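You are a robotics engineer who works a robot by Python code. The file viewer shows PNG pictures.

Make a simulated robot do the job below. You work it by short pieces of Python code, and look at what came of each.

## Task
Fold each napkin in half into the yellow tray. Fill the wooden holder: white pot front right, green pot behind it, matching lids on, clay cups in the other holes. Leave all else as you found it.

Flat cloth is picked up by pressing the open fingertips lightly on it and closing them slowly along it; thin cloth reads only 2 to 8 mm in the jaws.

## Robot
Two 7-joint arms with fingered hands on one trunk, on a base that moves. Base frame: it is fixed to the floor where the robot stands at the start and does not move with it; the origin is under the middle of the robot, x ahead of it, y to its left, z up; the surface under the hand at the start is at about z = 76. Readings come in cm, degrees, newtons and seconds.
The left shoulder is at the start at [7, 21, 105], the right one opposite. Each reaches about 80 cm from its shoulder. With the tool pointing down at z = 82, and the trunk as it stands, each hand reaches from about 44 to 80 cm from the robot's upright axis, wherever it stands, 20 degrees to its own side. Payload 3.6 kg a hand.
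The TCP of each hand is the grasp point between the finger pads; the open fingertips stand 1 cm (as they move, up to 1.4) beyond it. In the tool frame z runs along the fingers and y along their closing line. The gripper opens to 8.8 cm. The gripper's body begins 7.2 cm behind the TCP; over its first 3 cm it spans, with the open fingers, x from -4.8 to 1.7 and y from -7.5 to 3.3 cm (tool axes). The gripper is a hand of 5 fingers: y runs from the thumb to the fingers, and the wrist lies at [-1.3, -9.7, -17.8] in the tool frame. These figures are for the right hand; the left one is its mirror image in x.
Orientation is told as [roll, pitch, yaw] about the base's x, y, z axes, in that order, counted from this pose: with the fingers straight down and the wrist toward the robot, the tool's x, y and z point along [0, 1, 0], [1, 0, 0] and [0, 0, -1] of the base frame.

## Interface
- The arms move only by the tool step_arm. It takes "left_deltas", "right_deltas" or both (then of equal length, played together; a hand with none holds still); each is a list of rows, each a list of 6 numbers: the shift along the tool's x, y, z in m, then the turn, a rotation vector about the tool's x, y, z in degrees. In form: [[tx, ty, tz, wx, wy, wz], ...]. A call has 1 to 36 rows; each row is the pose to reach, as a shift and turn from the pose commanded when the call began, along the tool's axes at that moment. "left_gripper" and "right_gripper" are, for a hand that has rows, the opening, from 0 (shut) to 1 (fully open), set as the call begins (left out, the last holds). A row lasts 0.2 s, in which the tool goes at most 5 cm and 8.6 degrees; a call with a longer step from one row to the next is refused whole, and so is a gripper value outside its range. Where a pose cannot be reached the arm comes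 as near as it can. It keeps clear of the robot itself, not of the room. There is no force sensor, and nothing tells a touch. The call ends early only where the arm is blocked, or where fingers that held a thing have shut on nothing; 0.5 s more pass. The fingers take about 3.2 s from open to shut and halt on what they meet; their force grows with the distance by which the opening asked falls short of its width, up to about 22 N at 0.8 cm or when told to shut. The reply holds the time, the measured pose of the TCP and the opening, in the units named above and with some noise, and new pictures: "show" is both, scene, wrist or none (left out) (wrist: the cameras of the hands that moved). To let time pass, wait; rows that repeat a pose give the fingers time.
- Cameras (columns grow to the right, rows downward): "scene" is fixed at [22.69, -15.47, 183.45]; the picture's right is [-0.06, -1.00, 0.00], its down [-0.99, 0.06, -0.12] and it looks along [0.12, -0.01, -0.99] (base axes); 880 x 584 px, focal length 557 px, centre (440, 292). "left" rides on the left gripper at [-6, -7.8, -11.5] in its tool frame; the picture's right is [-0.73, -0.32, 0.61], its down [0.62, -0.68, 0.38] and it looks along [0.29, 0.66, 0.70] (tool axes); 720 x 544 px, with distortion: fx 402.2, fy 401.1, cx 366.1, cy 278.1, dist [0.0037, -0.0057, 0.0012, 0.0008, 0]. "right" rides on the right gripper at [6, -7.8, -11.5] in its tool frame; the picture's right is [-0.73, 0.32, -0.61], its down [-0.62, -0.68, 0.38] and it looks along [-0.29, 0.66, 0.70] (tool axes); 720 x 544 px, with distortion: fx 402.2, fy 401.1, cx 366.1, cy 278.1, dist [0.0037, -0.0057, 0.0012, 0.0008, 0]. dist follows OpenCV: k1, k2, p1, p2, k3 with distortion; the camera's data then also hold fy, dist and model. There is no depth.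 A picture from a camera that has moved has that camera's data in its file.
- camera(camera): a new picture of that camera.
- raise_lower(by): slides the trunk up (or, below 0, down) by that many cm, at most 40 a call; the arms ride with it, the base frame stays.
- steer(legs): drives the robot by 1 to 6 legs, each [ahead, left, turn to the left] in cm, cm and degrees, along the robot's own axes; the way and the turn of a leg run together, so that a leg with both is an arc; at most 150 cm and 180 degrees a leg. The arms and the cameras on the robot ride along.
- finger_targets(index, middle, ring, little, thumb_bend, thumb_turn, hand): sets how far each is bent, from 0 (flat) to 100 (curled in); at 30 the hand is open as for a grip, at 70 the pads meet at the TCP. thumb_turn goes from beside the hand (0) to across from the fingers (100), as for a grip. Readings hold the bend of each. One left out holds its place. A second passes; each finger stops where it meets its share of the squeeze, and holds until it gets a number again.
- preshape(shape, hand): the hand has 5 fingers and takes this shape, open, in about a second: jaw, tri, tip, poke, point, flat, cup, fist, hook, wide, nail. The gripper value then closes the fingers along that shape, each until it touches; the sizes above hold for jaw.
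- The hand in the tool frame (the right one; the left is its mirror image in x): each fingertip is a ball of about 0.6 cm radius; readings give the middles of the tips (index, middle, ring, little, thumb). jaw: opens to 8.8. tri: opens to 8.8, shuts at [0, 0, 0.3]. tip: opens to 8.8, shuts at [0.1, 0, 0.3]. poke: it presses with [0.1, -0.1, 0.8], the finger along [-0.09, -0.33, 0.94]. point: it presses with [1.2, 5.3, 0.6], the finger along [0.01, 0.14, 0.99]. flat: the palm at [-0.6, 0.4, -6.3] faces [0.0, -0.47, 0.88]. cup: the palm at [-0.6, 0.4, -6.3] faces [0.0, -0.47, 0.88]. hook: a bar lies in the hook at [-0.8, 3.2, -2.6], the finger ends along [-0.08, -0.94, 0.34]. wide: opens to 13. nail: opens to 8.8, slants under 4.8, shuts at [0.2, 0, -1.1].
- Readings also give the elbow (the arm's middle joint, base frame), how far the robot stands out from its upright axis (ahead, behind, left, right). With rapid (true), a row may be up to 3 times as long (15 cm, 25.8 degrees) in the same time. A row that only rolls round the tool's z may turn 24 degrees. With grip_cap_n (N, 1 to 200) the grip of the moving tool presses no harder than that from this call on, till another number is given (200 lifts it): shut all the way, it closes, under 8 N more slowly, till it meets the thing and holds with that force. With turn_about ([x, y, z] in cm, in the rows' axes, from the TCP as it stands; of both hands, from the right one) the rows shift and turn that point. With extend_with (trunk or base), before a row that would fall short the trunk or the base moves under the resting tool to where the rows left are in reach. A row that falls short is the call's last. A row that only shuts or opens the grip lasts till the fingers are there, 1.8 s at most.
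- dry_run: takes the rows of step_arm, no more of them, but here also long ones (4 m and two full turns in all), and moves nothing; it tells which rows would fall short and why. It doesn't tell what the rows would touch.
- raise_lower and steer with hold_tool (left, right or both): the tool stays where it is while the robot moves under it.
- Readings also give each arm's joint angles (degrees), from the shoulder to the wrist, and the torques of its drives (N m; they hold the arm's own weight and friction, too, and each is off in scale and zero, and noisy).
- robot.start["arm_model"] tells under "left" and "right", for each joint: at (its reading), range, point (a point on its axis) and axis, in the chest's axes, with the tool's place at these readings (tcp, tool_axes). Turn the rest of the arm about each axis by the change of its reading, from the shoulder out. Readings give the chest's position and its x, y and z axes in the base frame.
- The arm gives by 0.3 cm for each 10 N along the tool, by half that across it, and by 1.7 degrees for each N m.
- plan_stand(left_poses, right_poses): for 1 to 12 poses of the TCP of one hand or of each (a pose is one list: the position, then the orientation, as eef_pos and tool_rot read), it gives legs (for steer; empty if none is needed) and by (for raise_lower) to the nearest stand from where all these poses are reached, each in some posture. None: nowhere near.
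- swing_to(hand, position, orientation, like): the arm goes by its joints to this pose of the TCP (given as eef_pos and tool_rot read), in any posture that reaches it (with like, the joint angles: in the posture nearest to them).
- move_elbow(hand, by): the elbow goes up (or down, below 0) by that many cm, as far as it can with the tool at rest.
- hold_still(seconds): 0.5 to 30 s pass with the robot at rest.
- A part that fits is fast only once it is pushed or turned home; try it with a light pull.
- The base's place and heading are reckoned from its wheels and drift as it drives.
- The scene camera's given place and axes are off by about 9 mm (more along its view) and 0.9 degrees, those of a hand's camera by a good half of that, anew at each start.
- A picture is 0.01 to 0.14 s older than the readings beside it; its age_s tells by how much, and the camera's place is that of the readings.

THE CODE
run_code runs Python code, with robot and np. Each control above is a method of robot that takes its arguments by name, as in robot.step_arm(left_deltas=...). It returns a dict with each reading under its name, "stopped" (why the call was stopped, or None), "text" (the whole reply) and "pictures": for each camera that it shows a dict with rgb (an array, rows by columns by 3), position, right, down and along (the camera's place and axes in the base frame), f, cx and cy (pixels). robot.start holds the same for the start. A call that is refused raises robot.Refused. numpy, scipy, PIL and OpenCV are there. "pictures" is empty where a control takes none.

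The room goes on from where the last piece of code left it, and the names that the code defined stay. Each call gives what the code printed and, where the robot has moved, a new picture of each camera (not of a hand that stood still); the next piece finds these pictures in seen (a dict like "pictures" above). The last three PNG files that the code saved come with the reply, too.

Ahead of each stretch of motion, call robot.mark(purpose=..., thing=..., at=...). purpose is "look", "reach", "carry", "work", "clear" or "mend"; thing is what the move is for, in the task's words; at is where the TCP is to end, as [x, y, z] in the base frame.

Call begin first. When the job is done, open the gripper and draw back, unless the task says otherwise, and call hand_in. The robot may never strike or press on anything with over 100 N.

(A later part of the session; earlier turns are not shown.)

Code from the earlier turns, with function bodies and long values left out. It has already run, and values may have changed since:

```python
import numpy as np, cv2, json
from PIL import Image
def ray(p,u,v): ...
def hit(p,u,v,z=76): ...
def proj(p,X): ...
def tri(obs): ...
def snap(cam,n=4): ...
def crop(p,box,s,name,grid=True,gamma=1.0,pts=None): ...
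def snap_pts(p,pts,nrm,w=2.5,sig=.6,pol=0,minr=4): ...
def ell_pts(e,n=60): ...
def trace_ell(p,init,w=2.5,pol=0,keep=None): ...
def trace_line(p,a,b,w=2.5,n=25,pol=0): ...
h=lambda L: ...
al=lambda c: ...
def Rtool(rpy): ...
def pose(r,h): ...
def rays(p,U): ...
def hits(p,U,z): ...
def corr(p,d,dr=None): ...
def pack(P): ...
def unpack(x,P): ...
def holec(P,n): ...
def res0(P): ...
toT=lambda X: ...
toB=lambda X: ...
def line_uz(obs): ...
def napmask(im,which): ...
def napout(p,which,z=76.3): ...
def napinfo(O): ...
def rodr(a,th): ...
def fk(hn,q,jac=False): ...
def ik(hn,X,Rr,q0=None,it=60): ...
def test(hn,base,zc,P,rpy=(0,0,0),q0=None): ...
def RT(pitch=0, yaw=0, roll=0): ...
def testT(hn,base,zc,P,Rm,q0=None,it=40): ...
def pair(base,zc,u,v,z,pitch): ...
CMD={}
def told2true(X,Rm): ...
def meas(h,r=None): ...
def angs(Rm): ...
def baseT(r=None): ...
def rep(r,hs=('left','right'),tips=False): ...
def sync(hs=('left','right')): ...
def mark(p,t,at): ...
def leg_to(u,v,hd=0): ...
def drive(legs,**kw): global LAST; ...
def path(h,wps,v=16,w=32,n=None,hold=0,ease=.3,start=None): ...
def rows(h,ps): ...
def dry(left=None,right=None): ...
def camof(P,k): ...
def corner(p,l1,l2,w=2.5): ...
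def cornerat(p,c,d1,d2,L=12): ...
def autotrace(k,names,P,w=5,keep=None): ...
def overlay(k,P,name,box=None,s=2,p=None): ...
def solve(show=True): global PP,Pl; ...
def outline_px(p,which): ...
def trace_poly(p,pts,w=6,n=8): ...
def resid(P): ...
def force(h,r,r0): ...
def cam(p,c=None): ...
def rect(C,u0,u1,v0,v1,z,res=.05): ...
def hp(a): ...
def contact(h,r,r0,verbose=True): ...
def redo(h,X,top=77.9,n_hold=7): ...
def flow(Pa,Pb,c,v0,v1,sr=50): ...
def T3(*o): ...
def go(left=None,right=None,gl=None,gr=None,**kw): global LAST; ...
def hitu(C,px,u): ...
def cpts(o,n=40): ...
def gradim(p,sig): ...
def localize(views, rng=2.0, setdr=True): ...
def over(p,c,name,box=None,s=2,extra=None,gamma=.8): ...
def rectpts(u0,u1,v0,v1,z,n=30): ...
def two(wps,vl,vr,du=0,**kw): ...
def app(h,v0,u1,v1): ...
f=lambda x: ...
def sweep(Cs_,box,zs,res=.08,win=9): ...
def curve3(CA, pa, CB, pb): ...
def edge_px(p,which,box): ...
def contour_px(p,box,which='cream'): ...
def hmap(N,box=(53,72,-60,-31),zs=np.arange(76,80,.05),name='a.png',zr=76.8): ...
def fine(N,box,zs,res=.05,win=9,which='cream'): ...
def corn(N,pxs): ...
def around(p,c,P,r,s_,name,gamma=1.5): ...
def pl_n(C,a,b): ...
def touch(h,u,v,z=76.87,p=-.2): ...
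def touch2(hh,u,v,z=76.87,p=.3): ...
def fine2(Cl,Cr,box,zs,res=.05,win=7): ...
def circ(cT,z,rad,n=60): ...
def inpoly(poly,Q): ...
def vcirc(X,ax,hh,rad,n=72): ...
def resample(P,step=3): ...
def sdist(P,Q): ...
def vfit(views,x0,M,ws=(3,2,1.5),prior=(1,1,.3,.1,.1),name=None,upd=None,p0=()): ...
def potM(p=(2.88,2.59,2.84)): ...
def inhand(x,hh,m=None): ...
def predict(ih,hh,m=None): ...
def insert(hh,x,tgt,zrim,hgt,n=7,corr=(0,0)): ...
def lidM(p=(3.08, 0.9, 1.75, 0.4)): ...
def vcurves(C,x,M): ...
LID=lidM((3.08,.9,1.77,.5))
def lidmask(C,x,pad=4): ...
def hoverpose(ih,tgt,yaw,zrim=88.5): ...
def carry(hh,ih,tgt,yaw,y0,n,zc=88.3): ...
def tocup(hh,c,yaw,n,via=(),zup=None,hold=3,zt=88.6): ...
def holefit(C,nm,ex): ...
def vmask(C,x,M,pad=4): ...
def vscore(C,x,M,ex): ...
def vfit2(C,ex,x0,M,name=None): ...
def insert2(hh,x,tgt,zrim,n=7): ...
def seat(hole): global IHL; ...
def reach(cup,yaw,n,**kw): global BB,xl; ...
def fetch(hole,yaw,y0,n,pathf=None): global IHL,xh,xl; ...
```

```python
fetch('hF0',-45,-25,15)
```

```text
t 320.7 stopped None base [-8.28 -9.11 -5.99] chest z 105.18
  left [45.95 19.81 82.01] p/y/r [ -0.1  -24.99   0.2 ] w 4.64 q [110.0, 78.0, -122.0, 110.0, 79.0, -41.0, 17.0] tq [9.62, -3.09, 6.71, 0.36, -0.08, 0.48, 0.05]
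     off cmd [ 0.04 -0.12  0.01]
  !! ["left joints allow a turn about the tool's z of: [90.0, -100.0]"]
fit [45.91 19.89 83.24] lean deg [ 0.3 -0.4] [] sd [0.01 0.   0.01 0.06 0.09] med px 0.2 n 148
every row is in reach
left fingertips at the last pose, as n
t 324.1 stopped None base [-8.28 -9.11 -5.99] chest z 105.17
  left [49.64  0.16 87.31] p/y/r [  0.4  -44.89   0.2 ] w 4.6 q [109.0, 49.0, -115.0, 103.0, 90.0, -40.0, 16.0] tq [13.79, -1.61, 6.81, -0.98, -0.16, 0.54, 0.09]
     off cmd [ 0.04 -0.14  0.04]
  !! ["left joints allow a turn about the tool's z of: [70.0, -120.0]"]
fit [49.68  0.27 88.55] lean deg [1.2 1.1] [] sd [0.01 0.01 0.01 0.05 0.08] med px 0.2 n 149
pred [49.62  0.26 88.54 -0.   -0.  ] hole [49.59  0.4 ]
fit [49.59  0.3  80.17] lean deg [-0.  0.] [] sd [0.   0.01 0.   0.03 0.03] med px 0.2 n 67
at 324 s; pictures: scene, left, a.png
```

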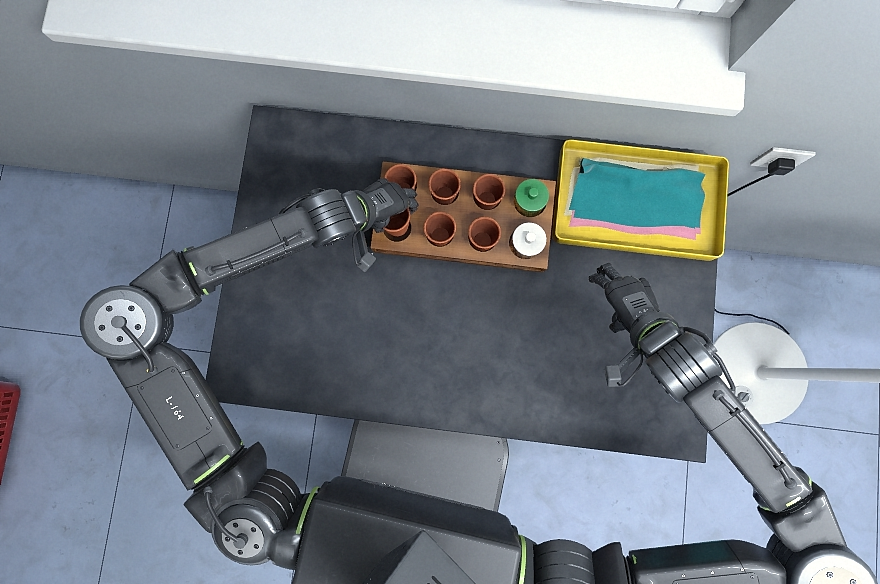

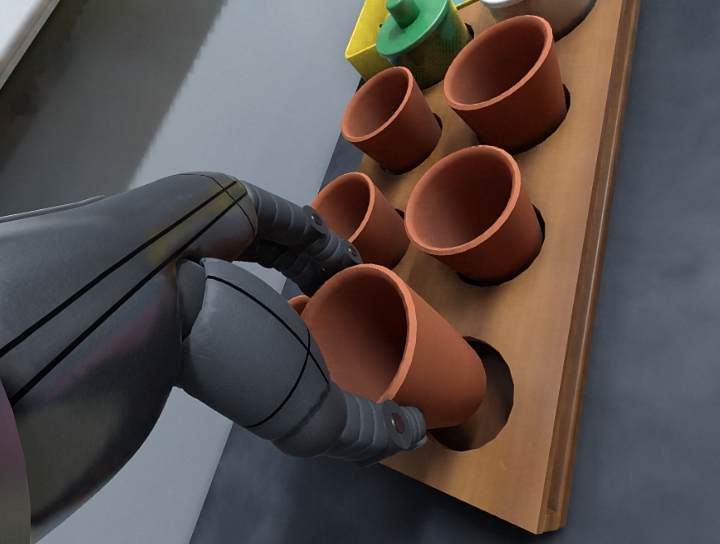

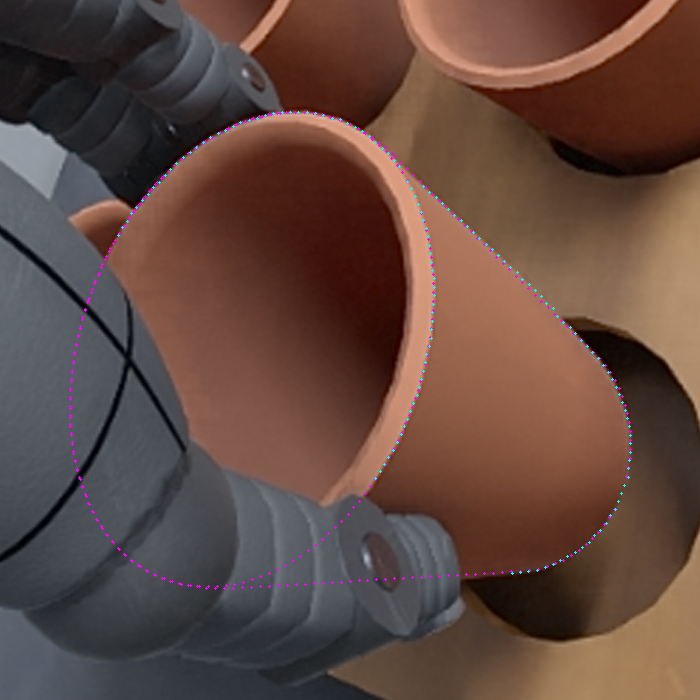

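```python
if seat('hF0'):
    X0=CMD['left'][0].copy();X0[2]=meas('left')[0][2]+.05;R0_=CMD['left'][1]
    pl=[(X0,R0_)]*4+path('left',[((X0[0],X0[1],86.5),R0_),((47.5,2.3,90),RT(0,-44)),((38,8,95),RT(5,-38))],n=12,ease=.3,start=(X0,R0_))
    t=dry(pl,None);print(t[:60])
    if t.startswith('every'):
        mark('clear','clay cup',(38,8,95))
        r=go(pl,gl=.84,show='both');rep(r)
F={c_:cam(snap(c_,5)[0]) for c_ in('scene','left','right')}
crop(F['scene'],(355,125,745,285),4,'a.png',grid=False)
```

```text
t 326.2 stopped None base [-8.28 -9.11 -5.99] chest z 105.12
  left [49.53  0.19 83.12] p/y/r [  0.3  -44.89   1.5 ] w 4.6 q [106.0, 47.0, -119.0, 103.0, 82.0, -36.0, 21.0] tq [12.92, -1.64, 6.0, -0.57, -0.08, 0.37, 0.05]
     off cmd [ 0.   -0.17  0.08]
  !! ["left joints allow a turn about the tool's z of: [80.0, -130.0]"]
fit [49.61  0.28 84.33] lean deg [0.1 0.5] [] sd [0.02 0.01 0.02 0.11 0.11] med px 0.11 n 112
seated True
every row is in reach
left fingertips at the last pose, as n
t 329.8 stopped None base [-8.28 -9.11 -5.99] chest z 105.3
  left [38.03  7.86 95.01] p/y/r [  4.9  -38.09  -0.1 ] w 7.26 q [126.0, 77.0, -114.0, 132.0, 86.0, -54.0, 26.0] tq [8.46, -3.92, 5.82, -0.5, -0.12, 0.36, 0.01]
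     off cmd [ 0.03 -0.14  0.01]
  right [ 37.97 -35.96  95.02] p/y/r [ 5.   24.81  0.1 ] w 7.05 q [126.0, 71.0, -118.0, 124.0, 86.0, -50.0, 26.0] tq [8.65, -4.71, 6.32, -1.21, -0.15, 0.51, 0.03]
     off cmd [-0.03  0.04  0.02]
  !! ["left joints allow a turn about the tool's z of: [100.0, -120.0]"]
at 330 s; pictures: scene, left, c.png, a.png
```

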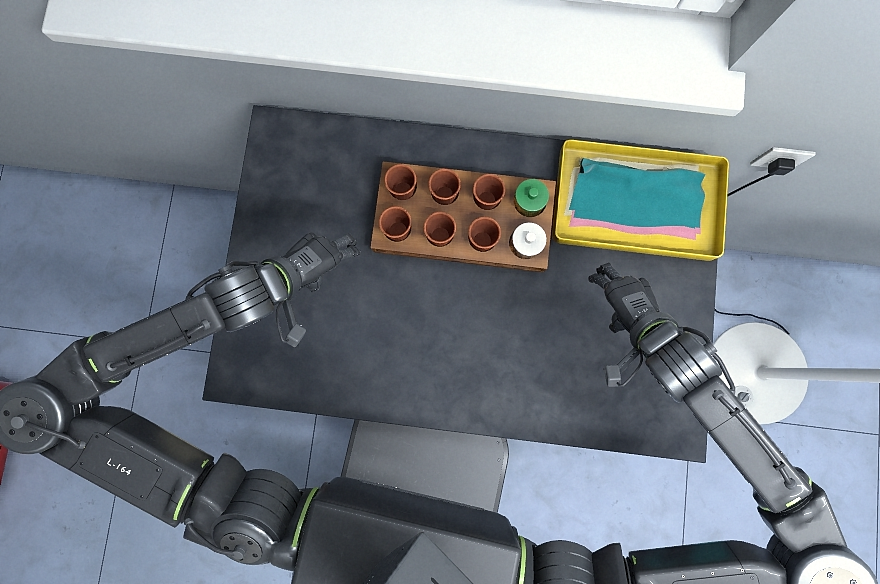

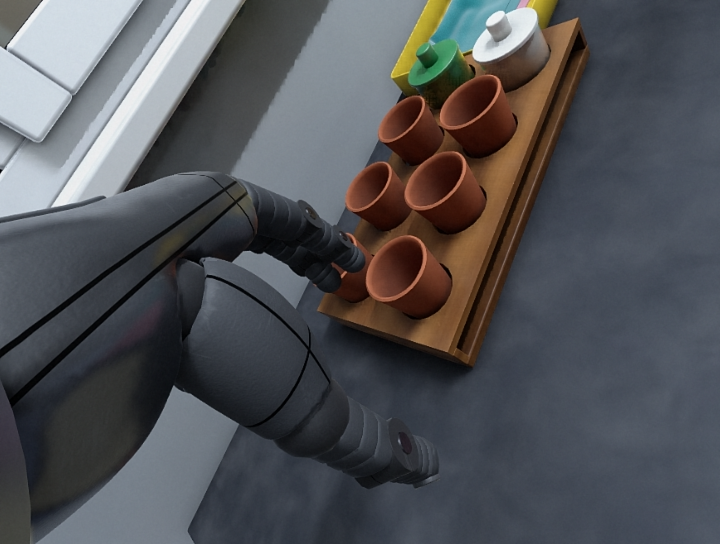

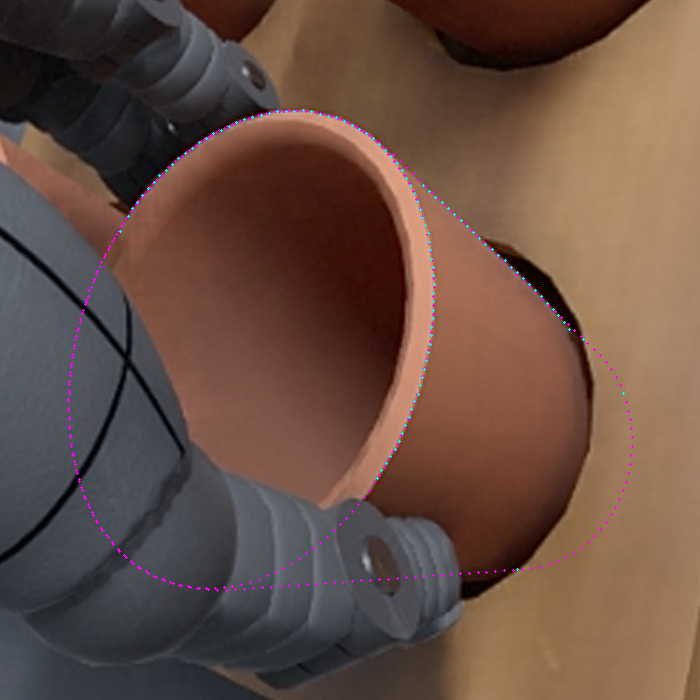

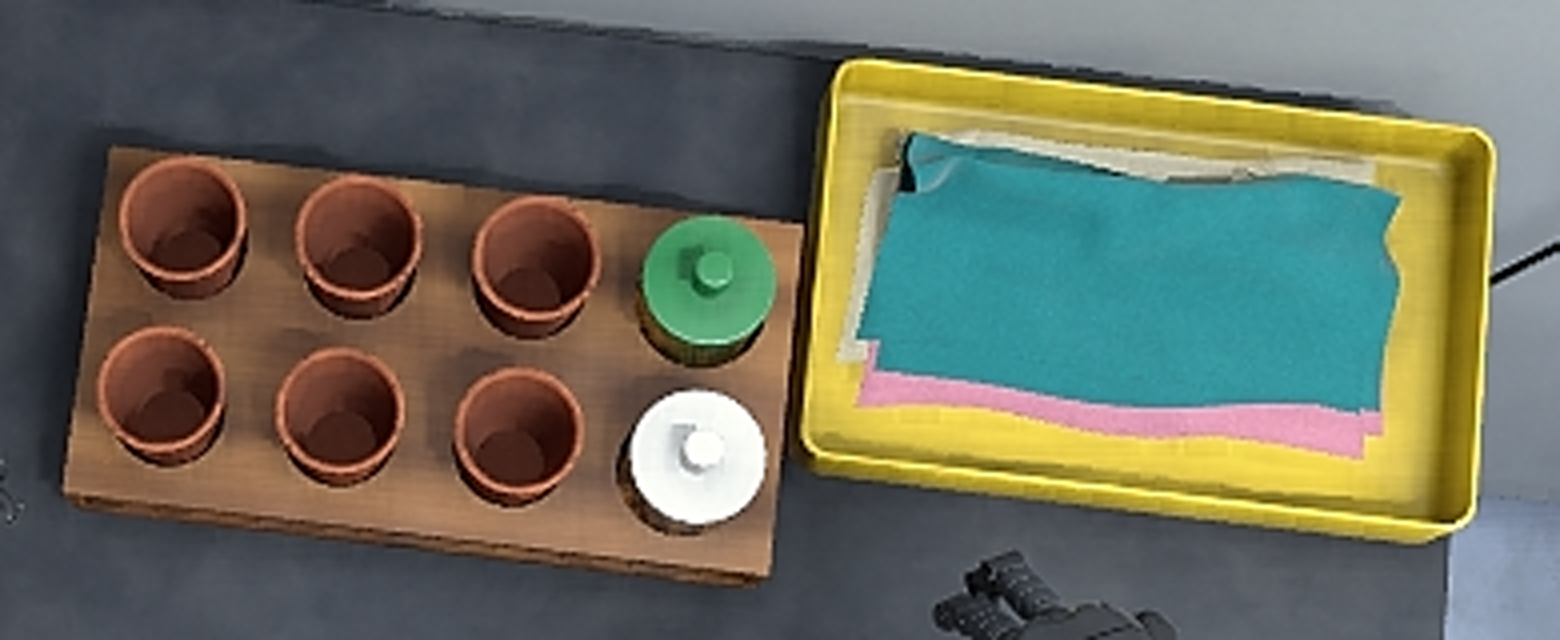

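```python
for nm,c0_ in(('white',(49.6,-24.4)),('green',(57.85,-24.0))):
    print(nm);vfit([(F['right'],[]),(F['left'],[])],[*c0_,83.98,0,0],LID,prior=(1,1,1,.05,.05),ws=(2,1.5))
crop(F['right'],(90,0,390,300),3,'a.png',grid=False,gamma=.8)
s0=robot.start['pictures']['scene']['rgb']
Image.fromarray(np.vstack([s0,F['scene']['rgb']])).save('b.png')
```

```text
white
fit [ 49.54 -24.35  84.03] lean deg [ 0.6 -0.4] [] sd [0.01 0.01 0.01 0.19 0.21] med px 0.23 n 162
green
fit [ 57.84 -23.97  84.01] lean deg [0.4 0. ] [] sd [0.03 0.01 0.02 0.34 0.37] med px 0.23 n 105
at 330 s; pictures: a.png, b.png
```

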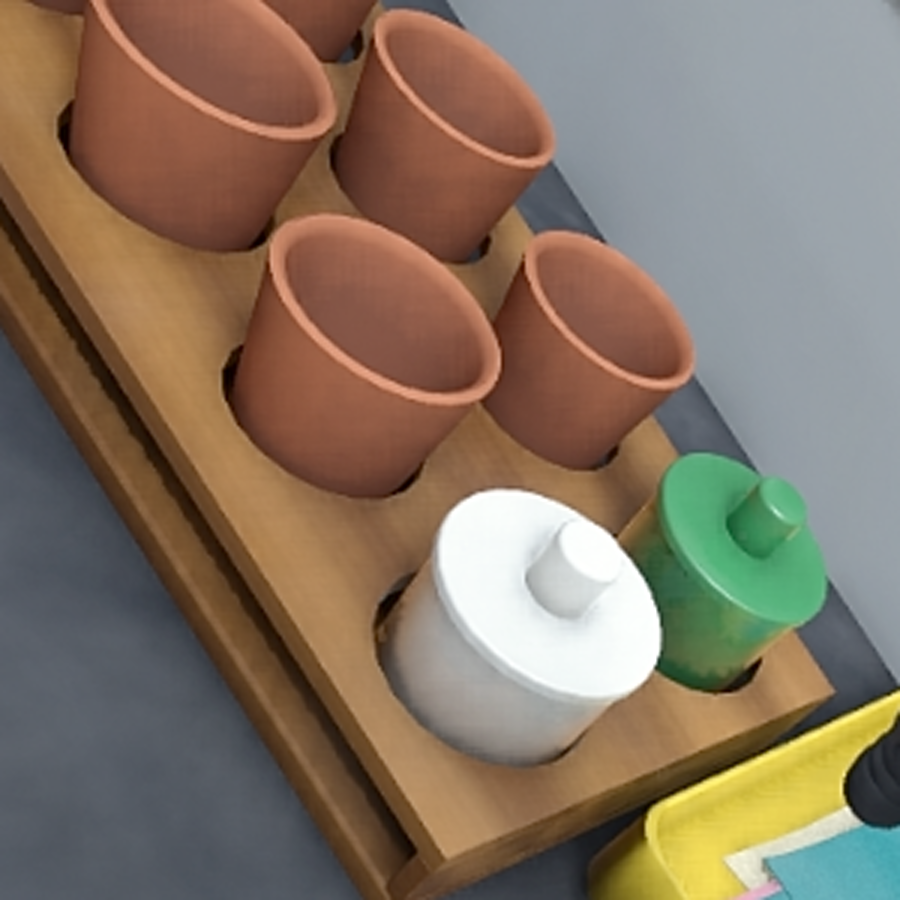

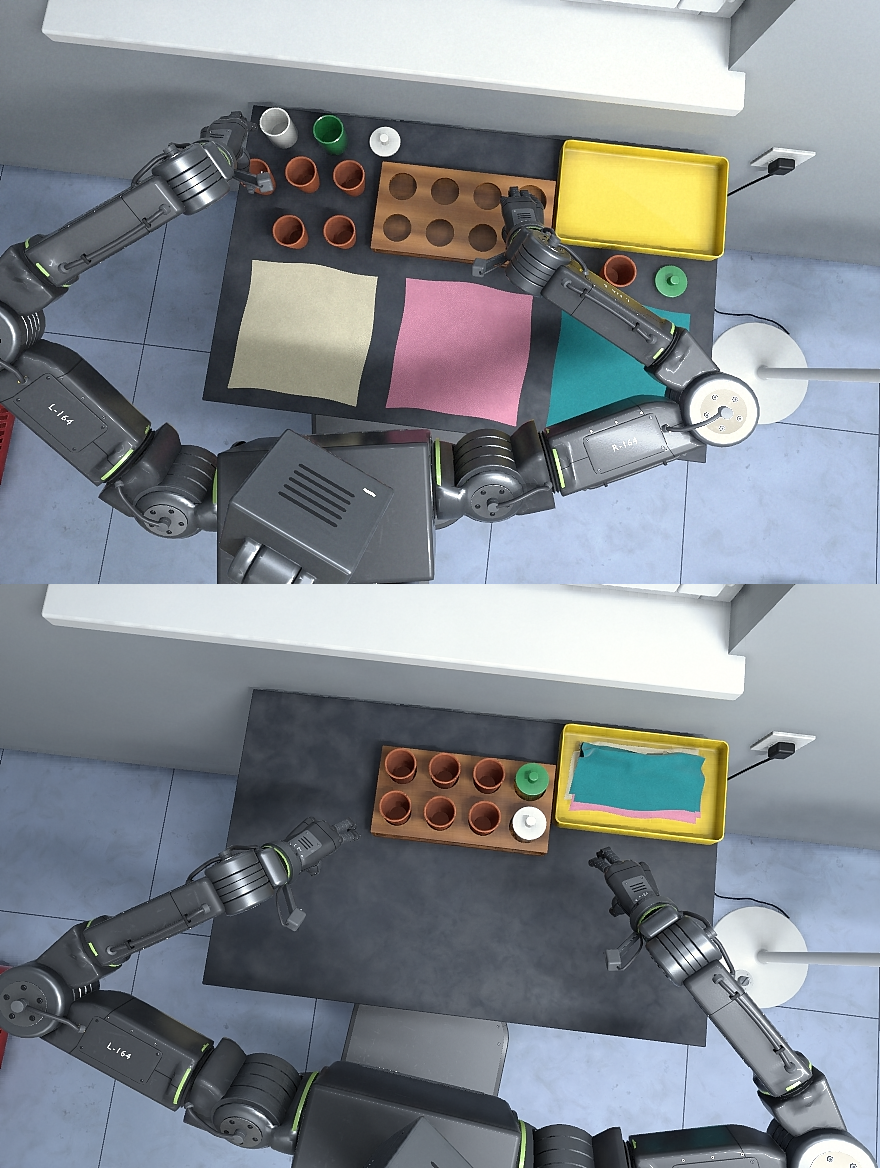

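Request:
hand_in()

```text
Handed in.
```

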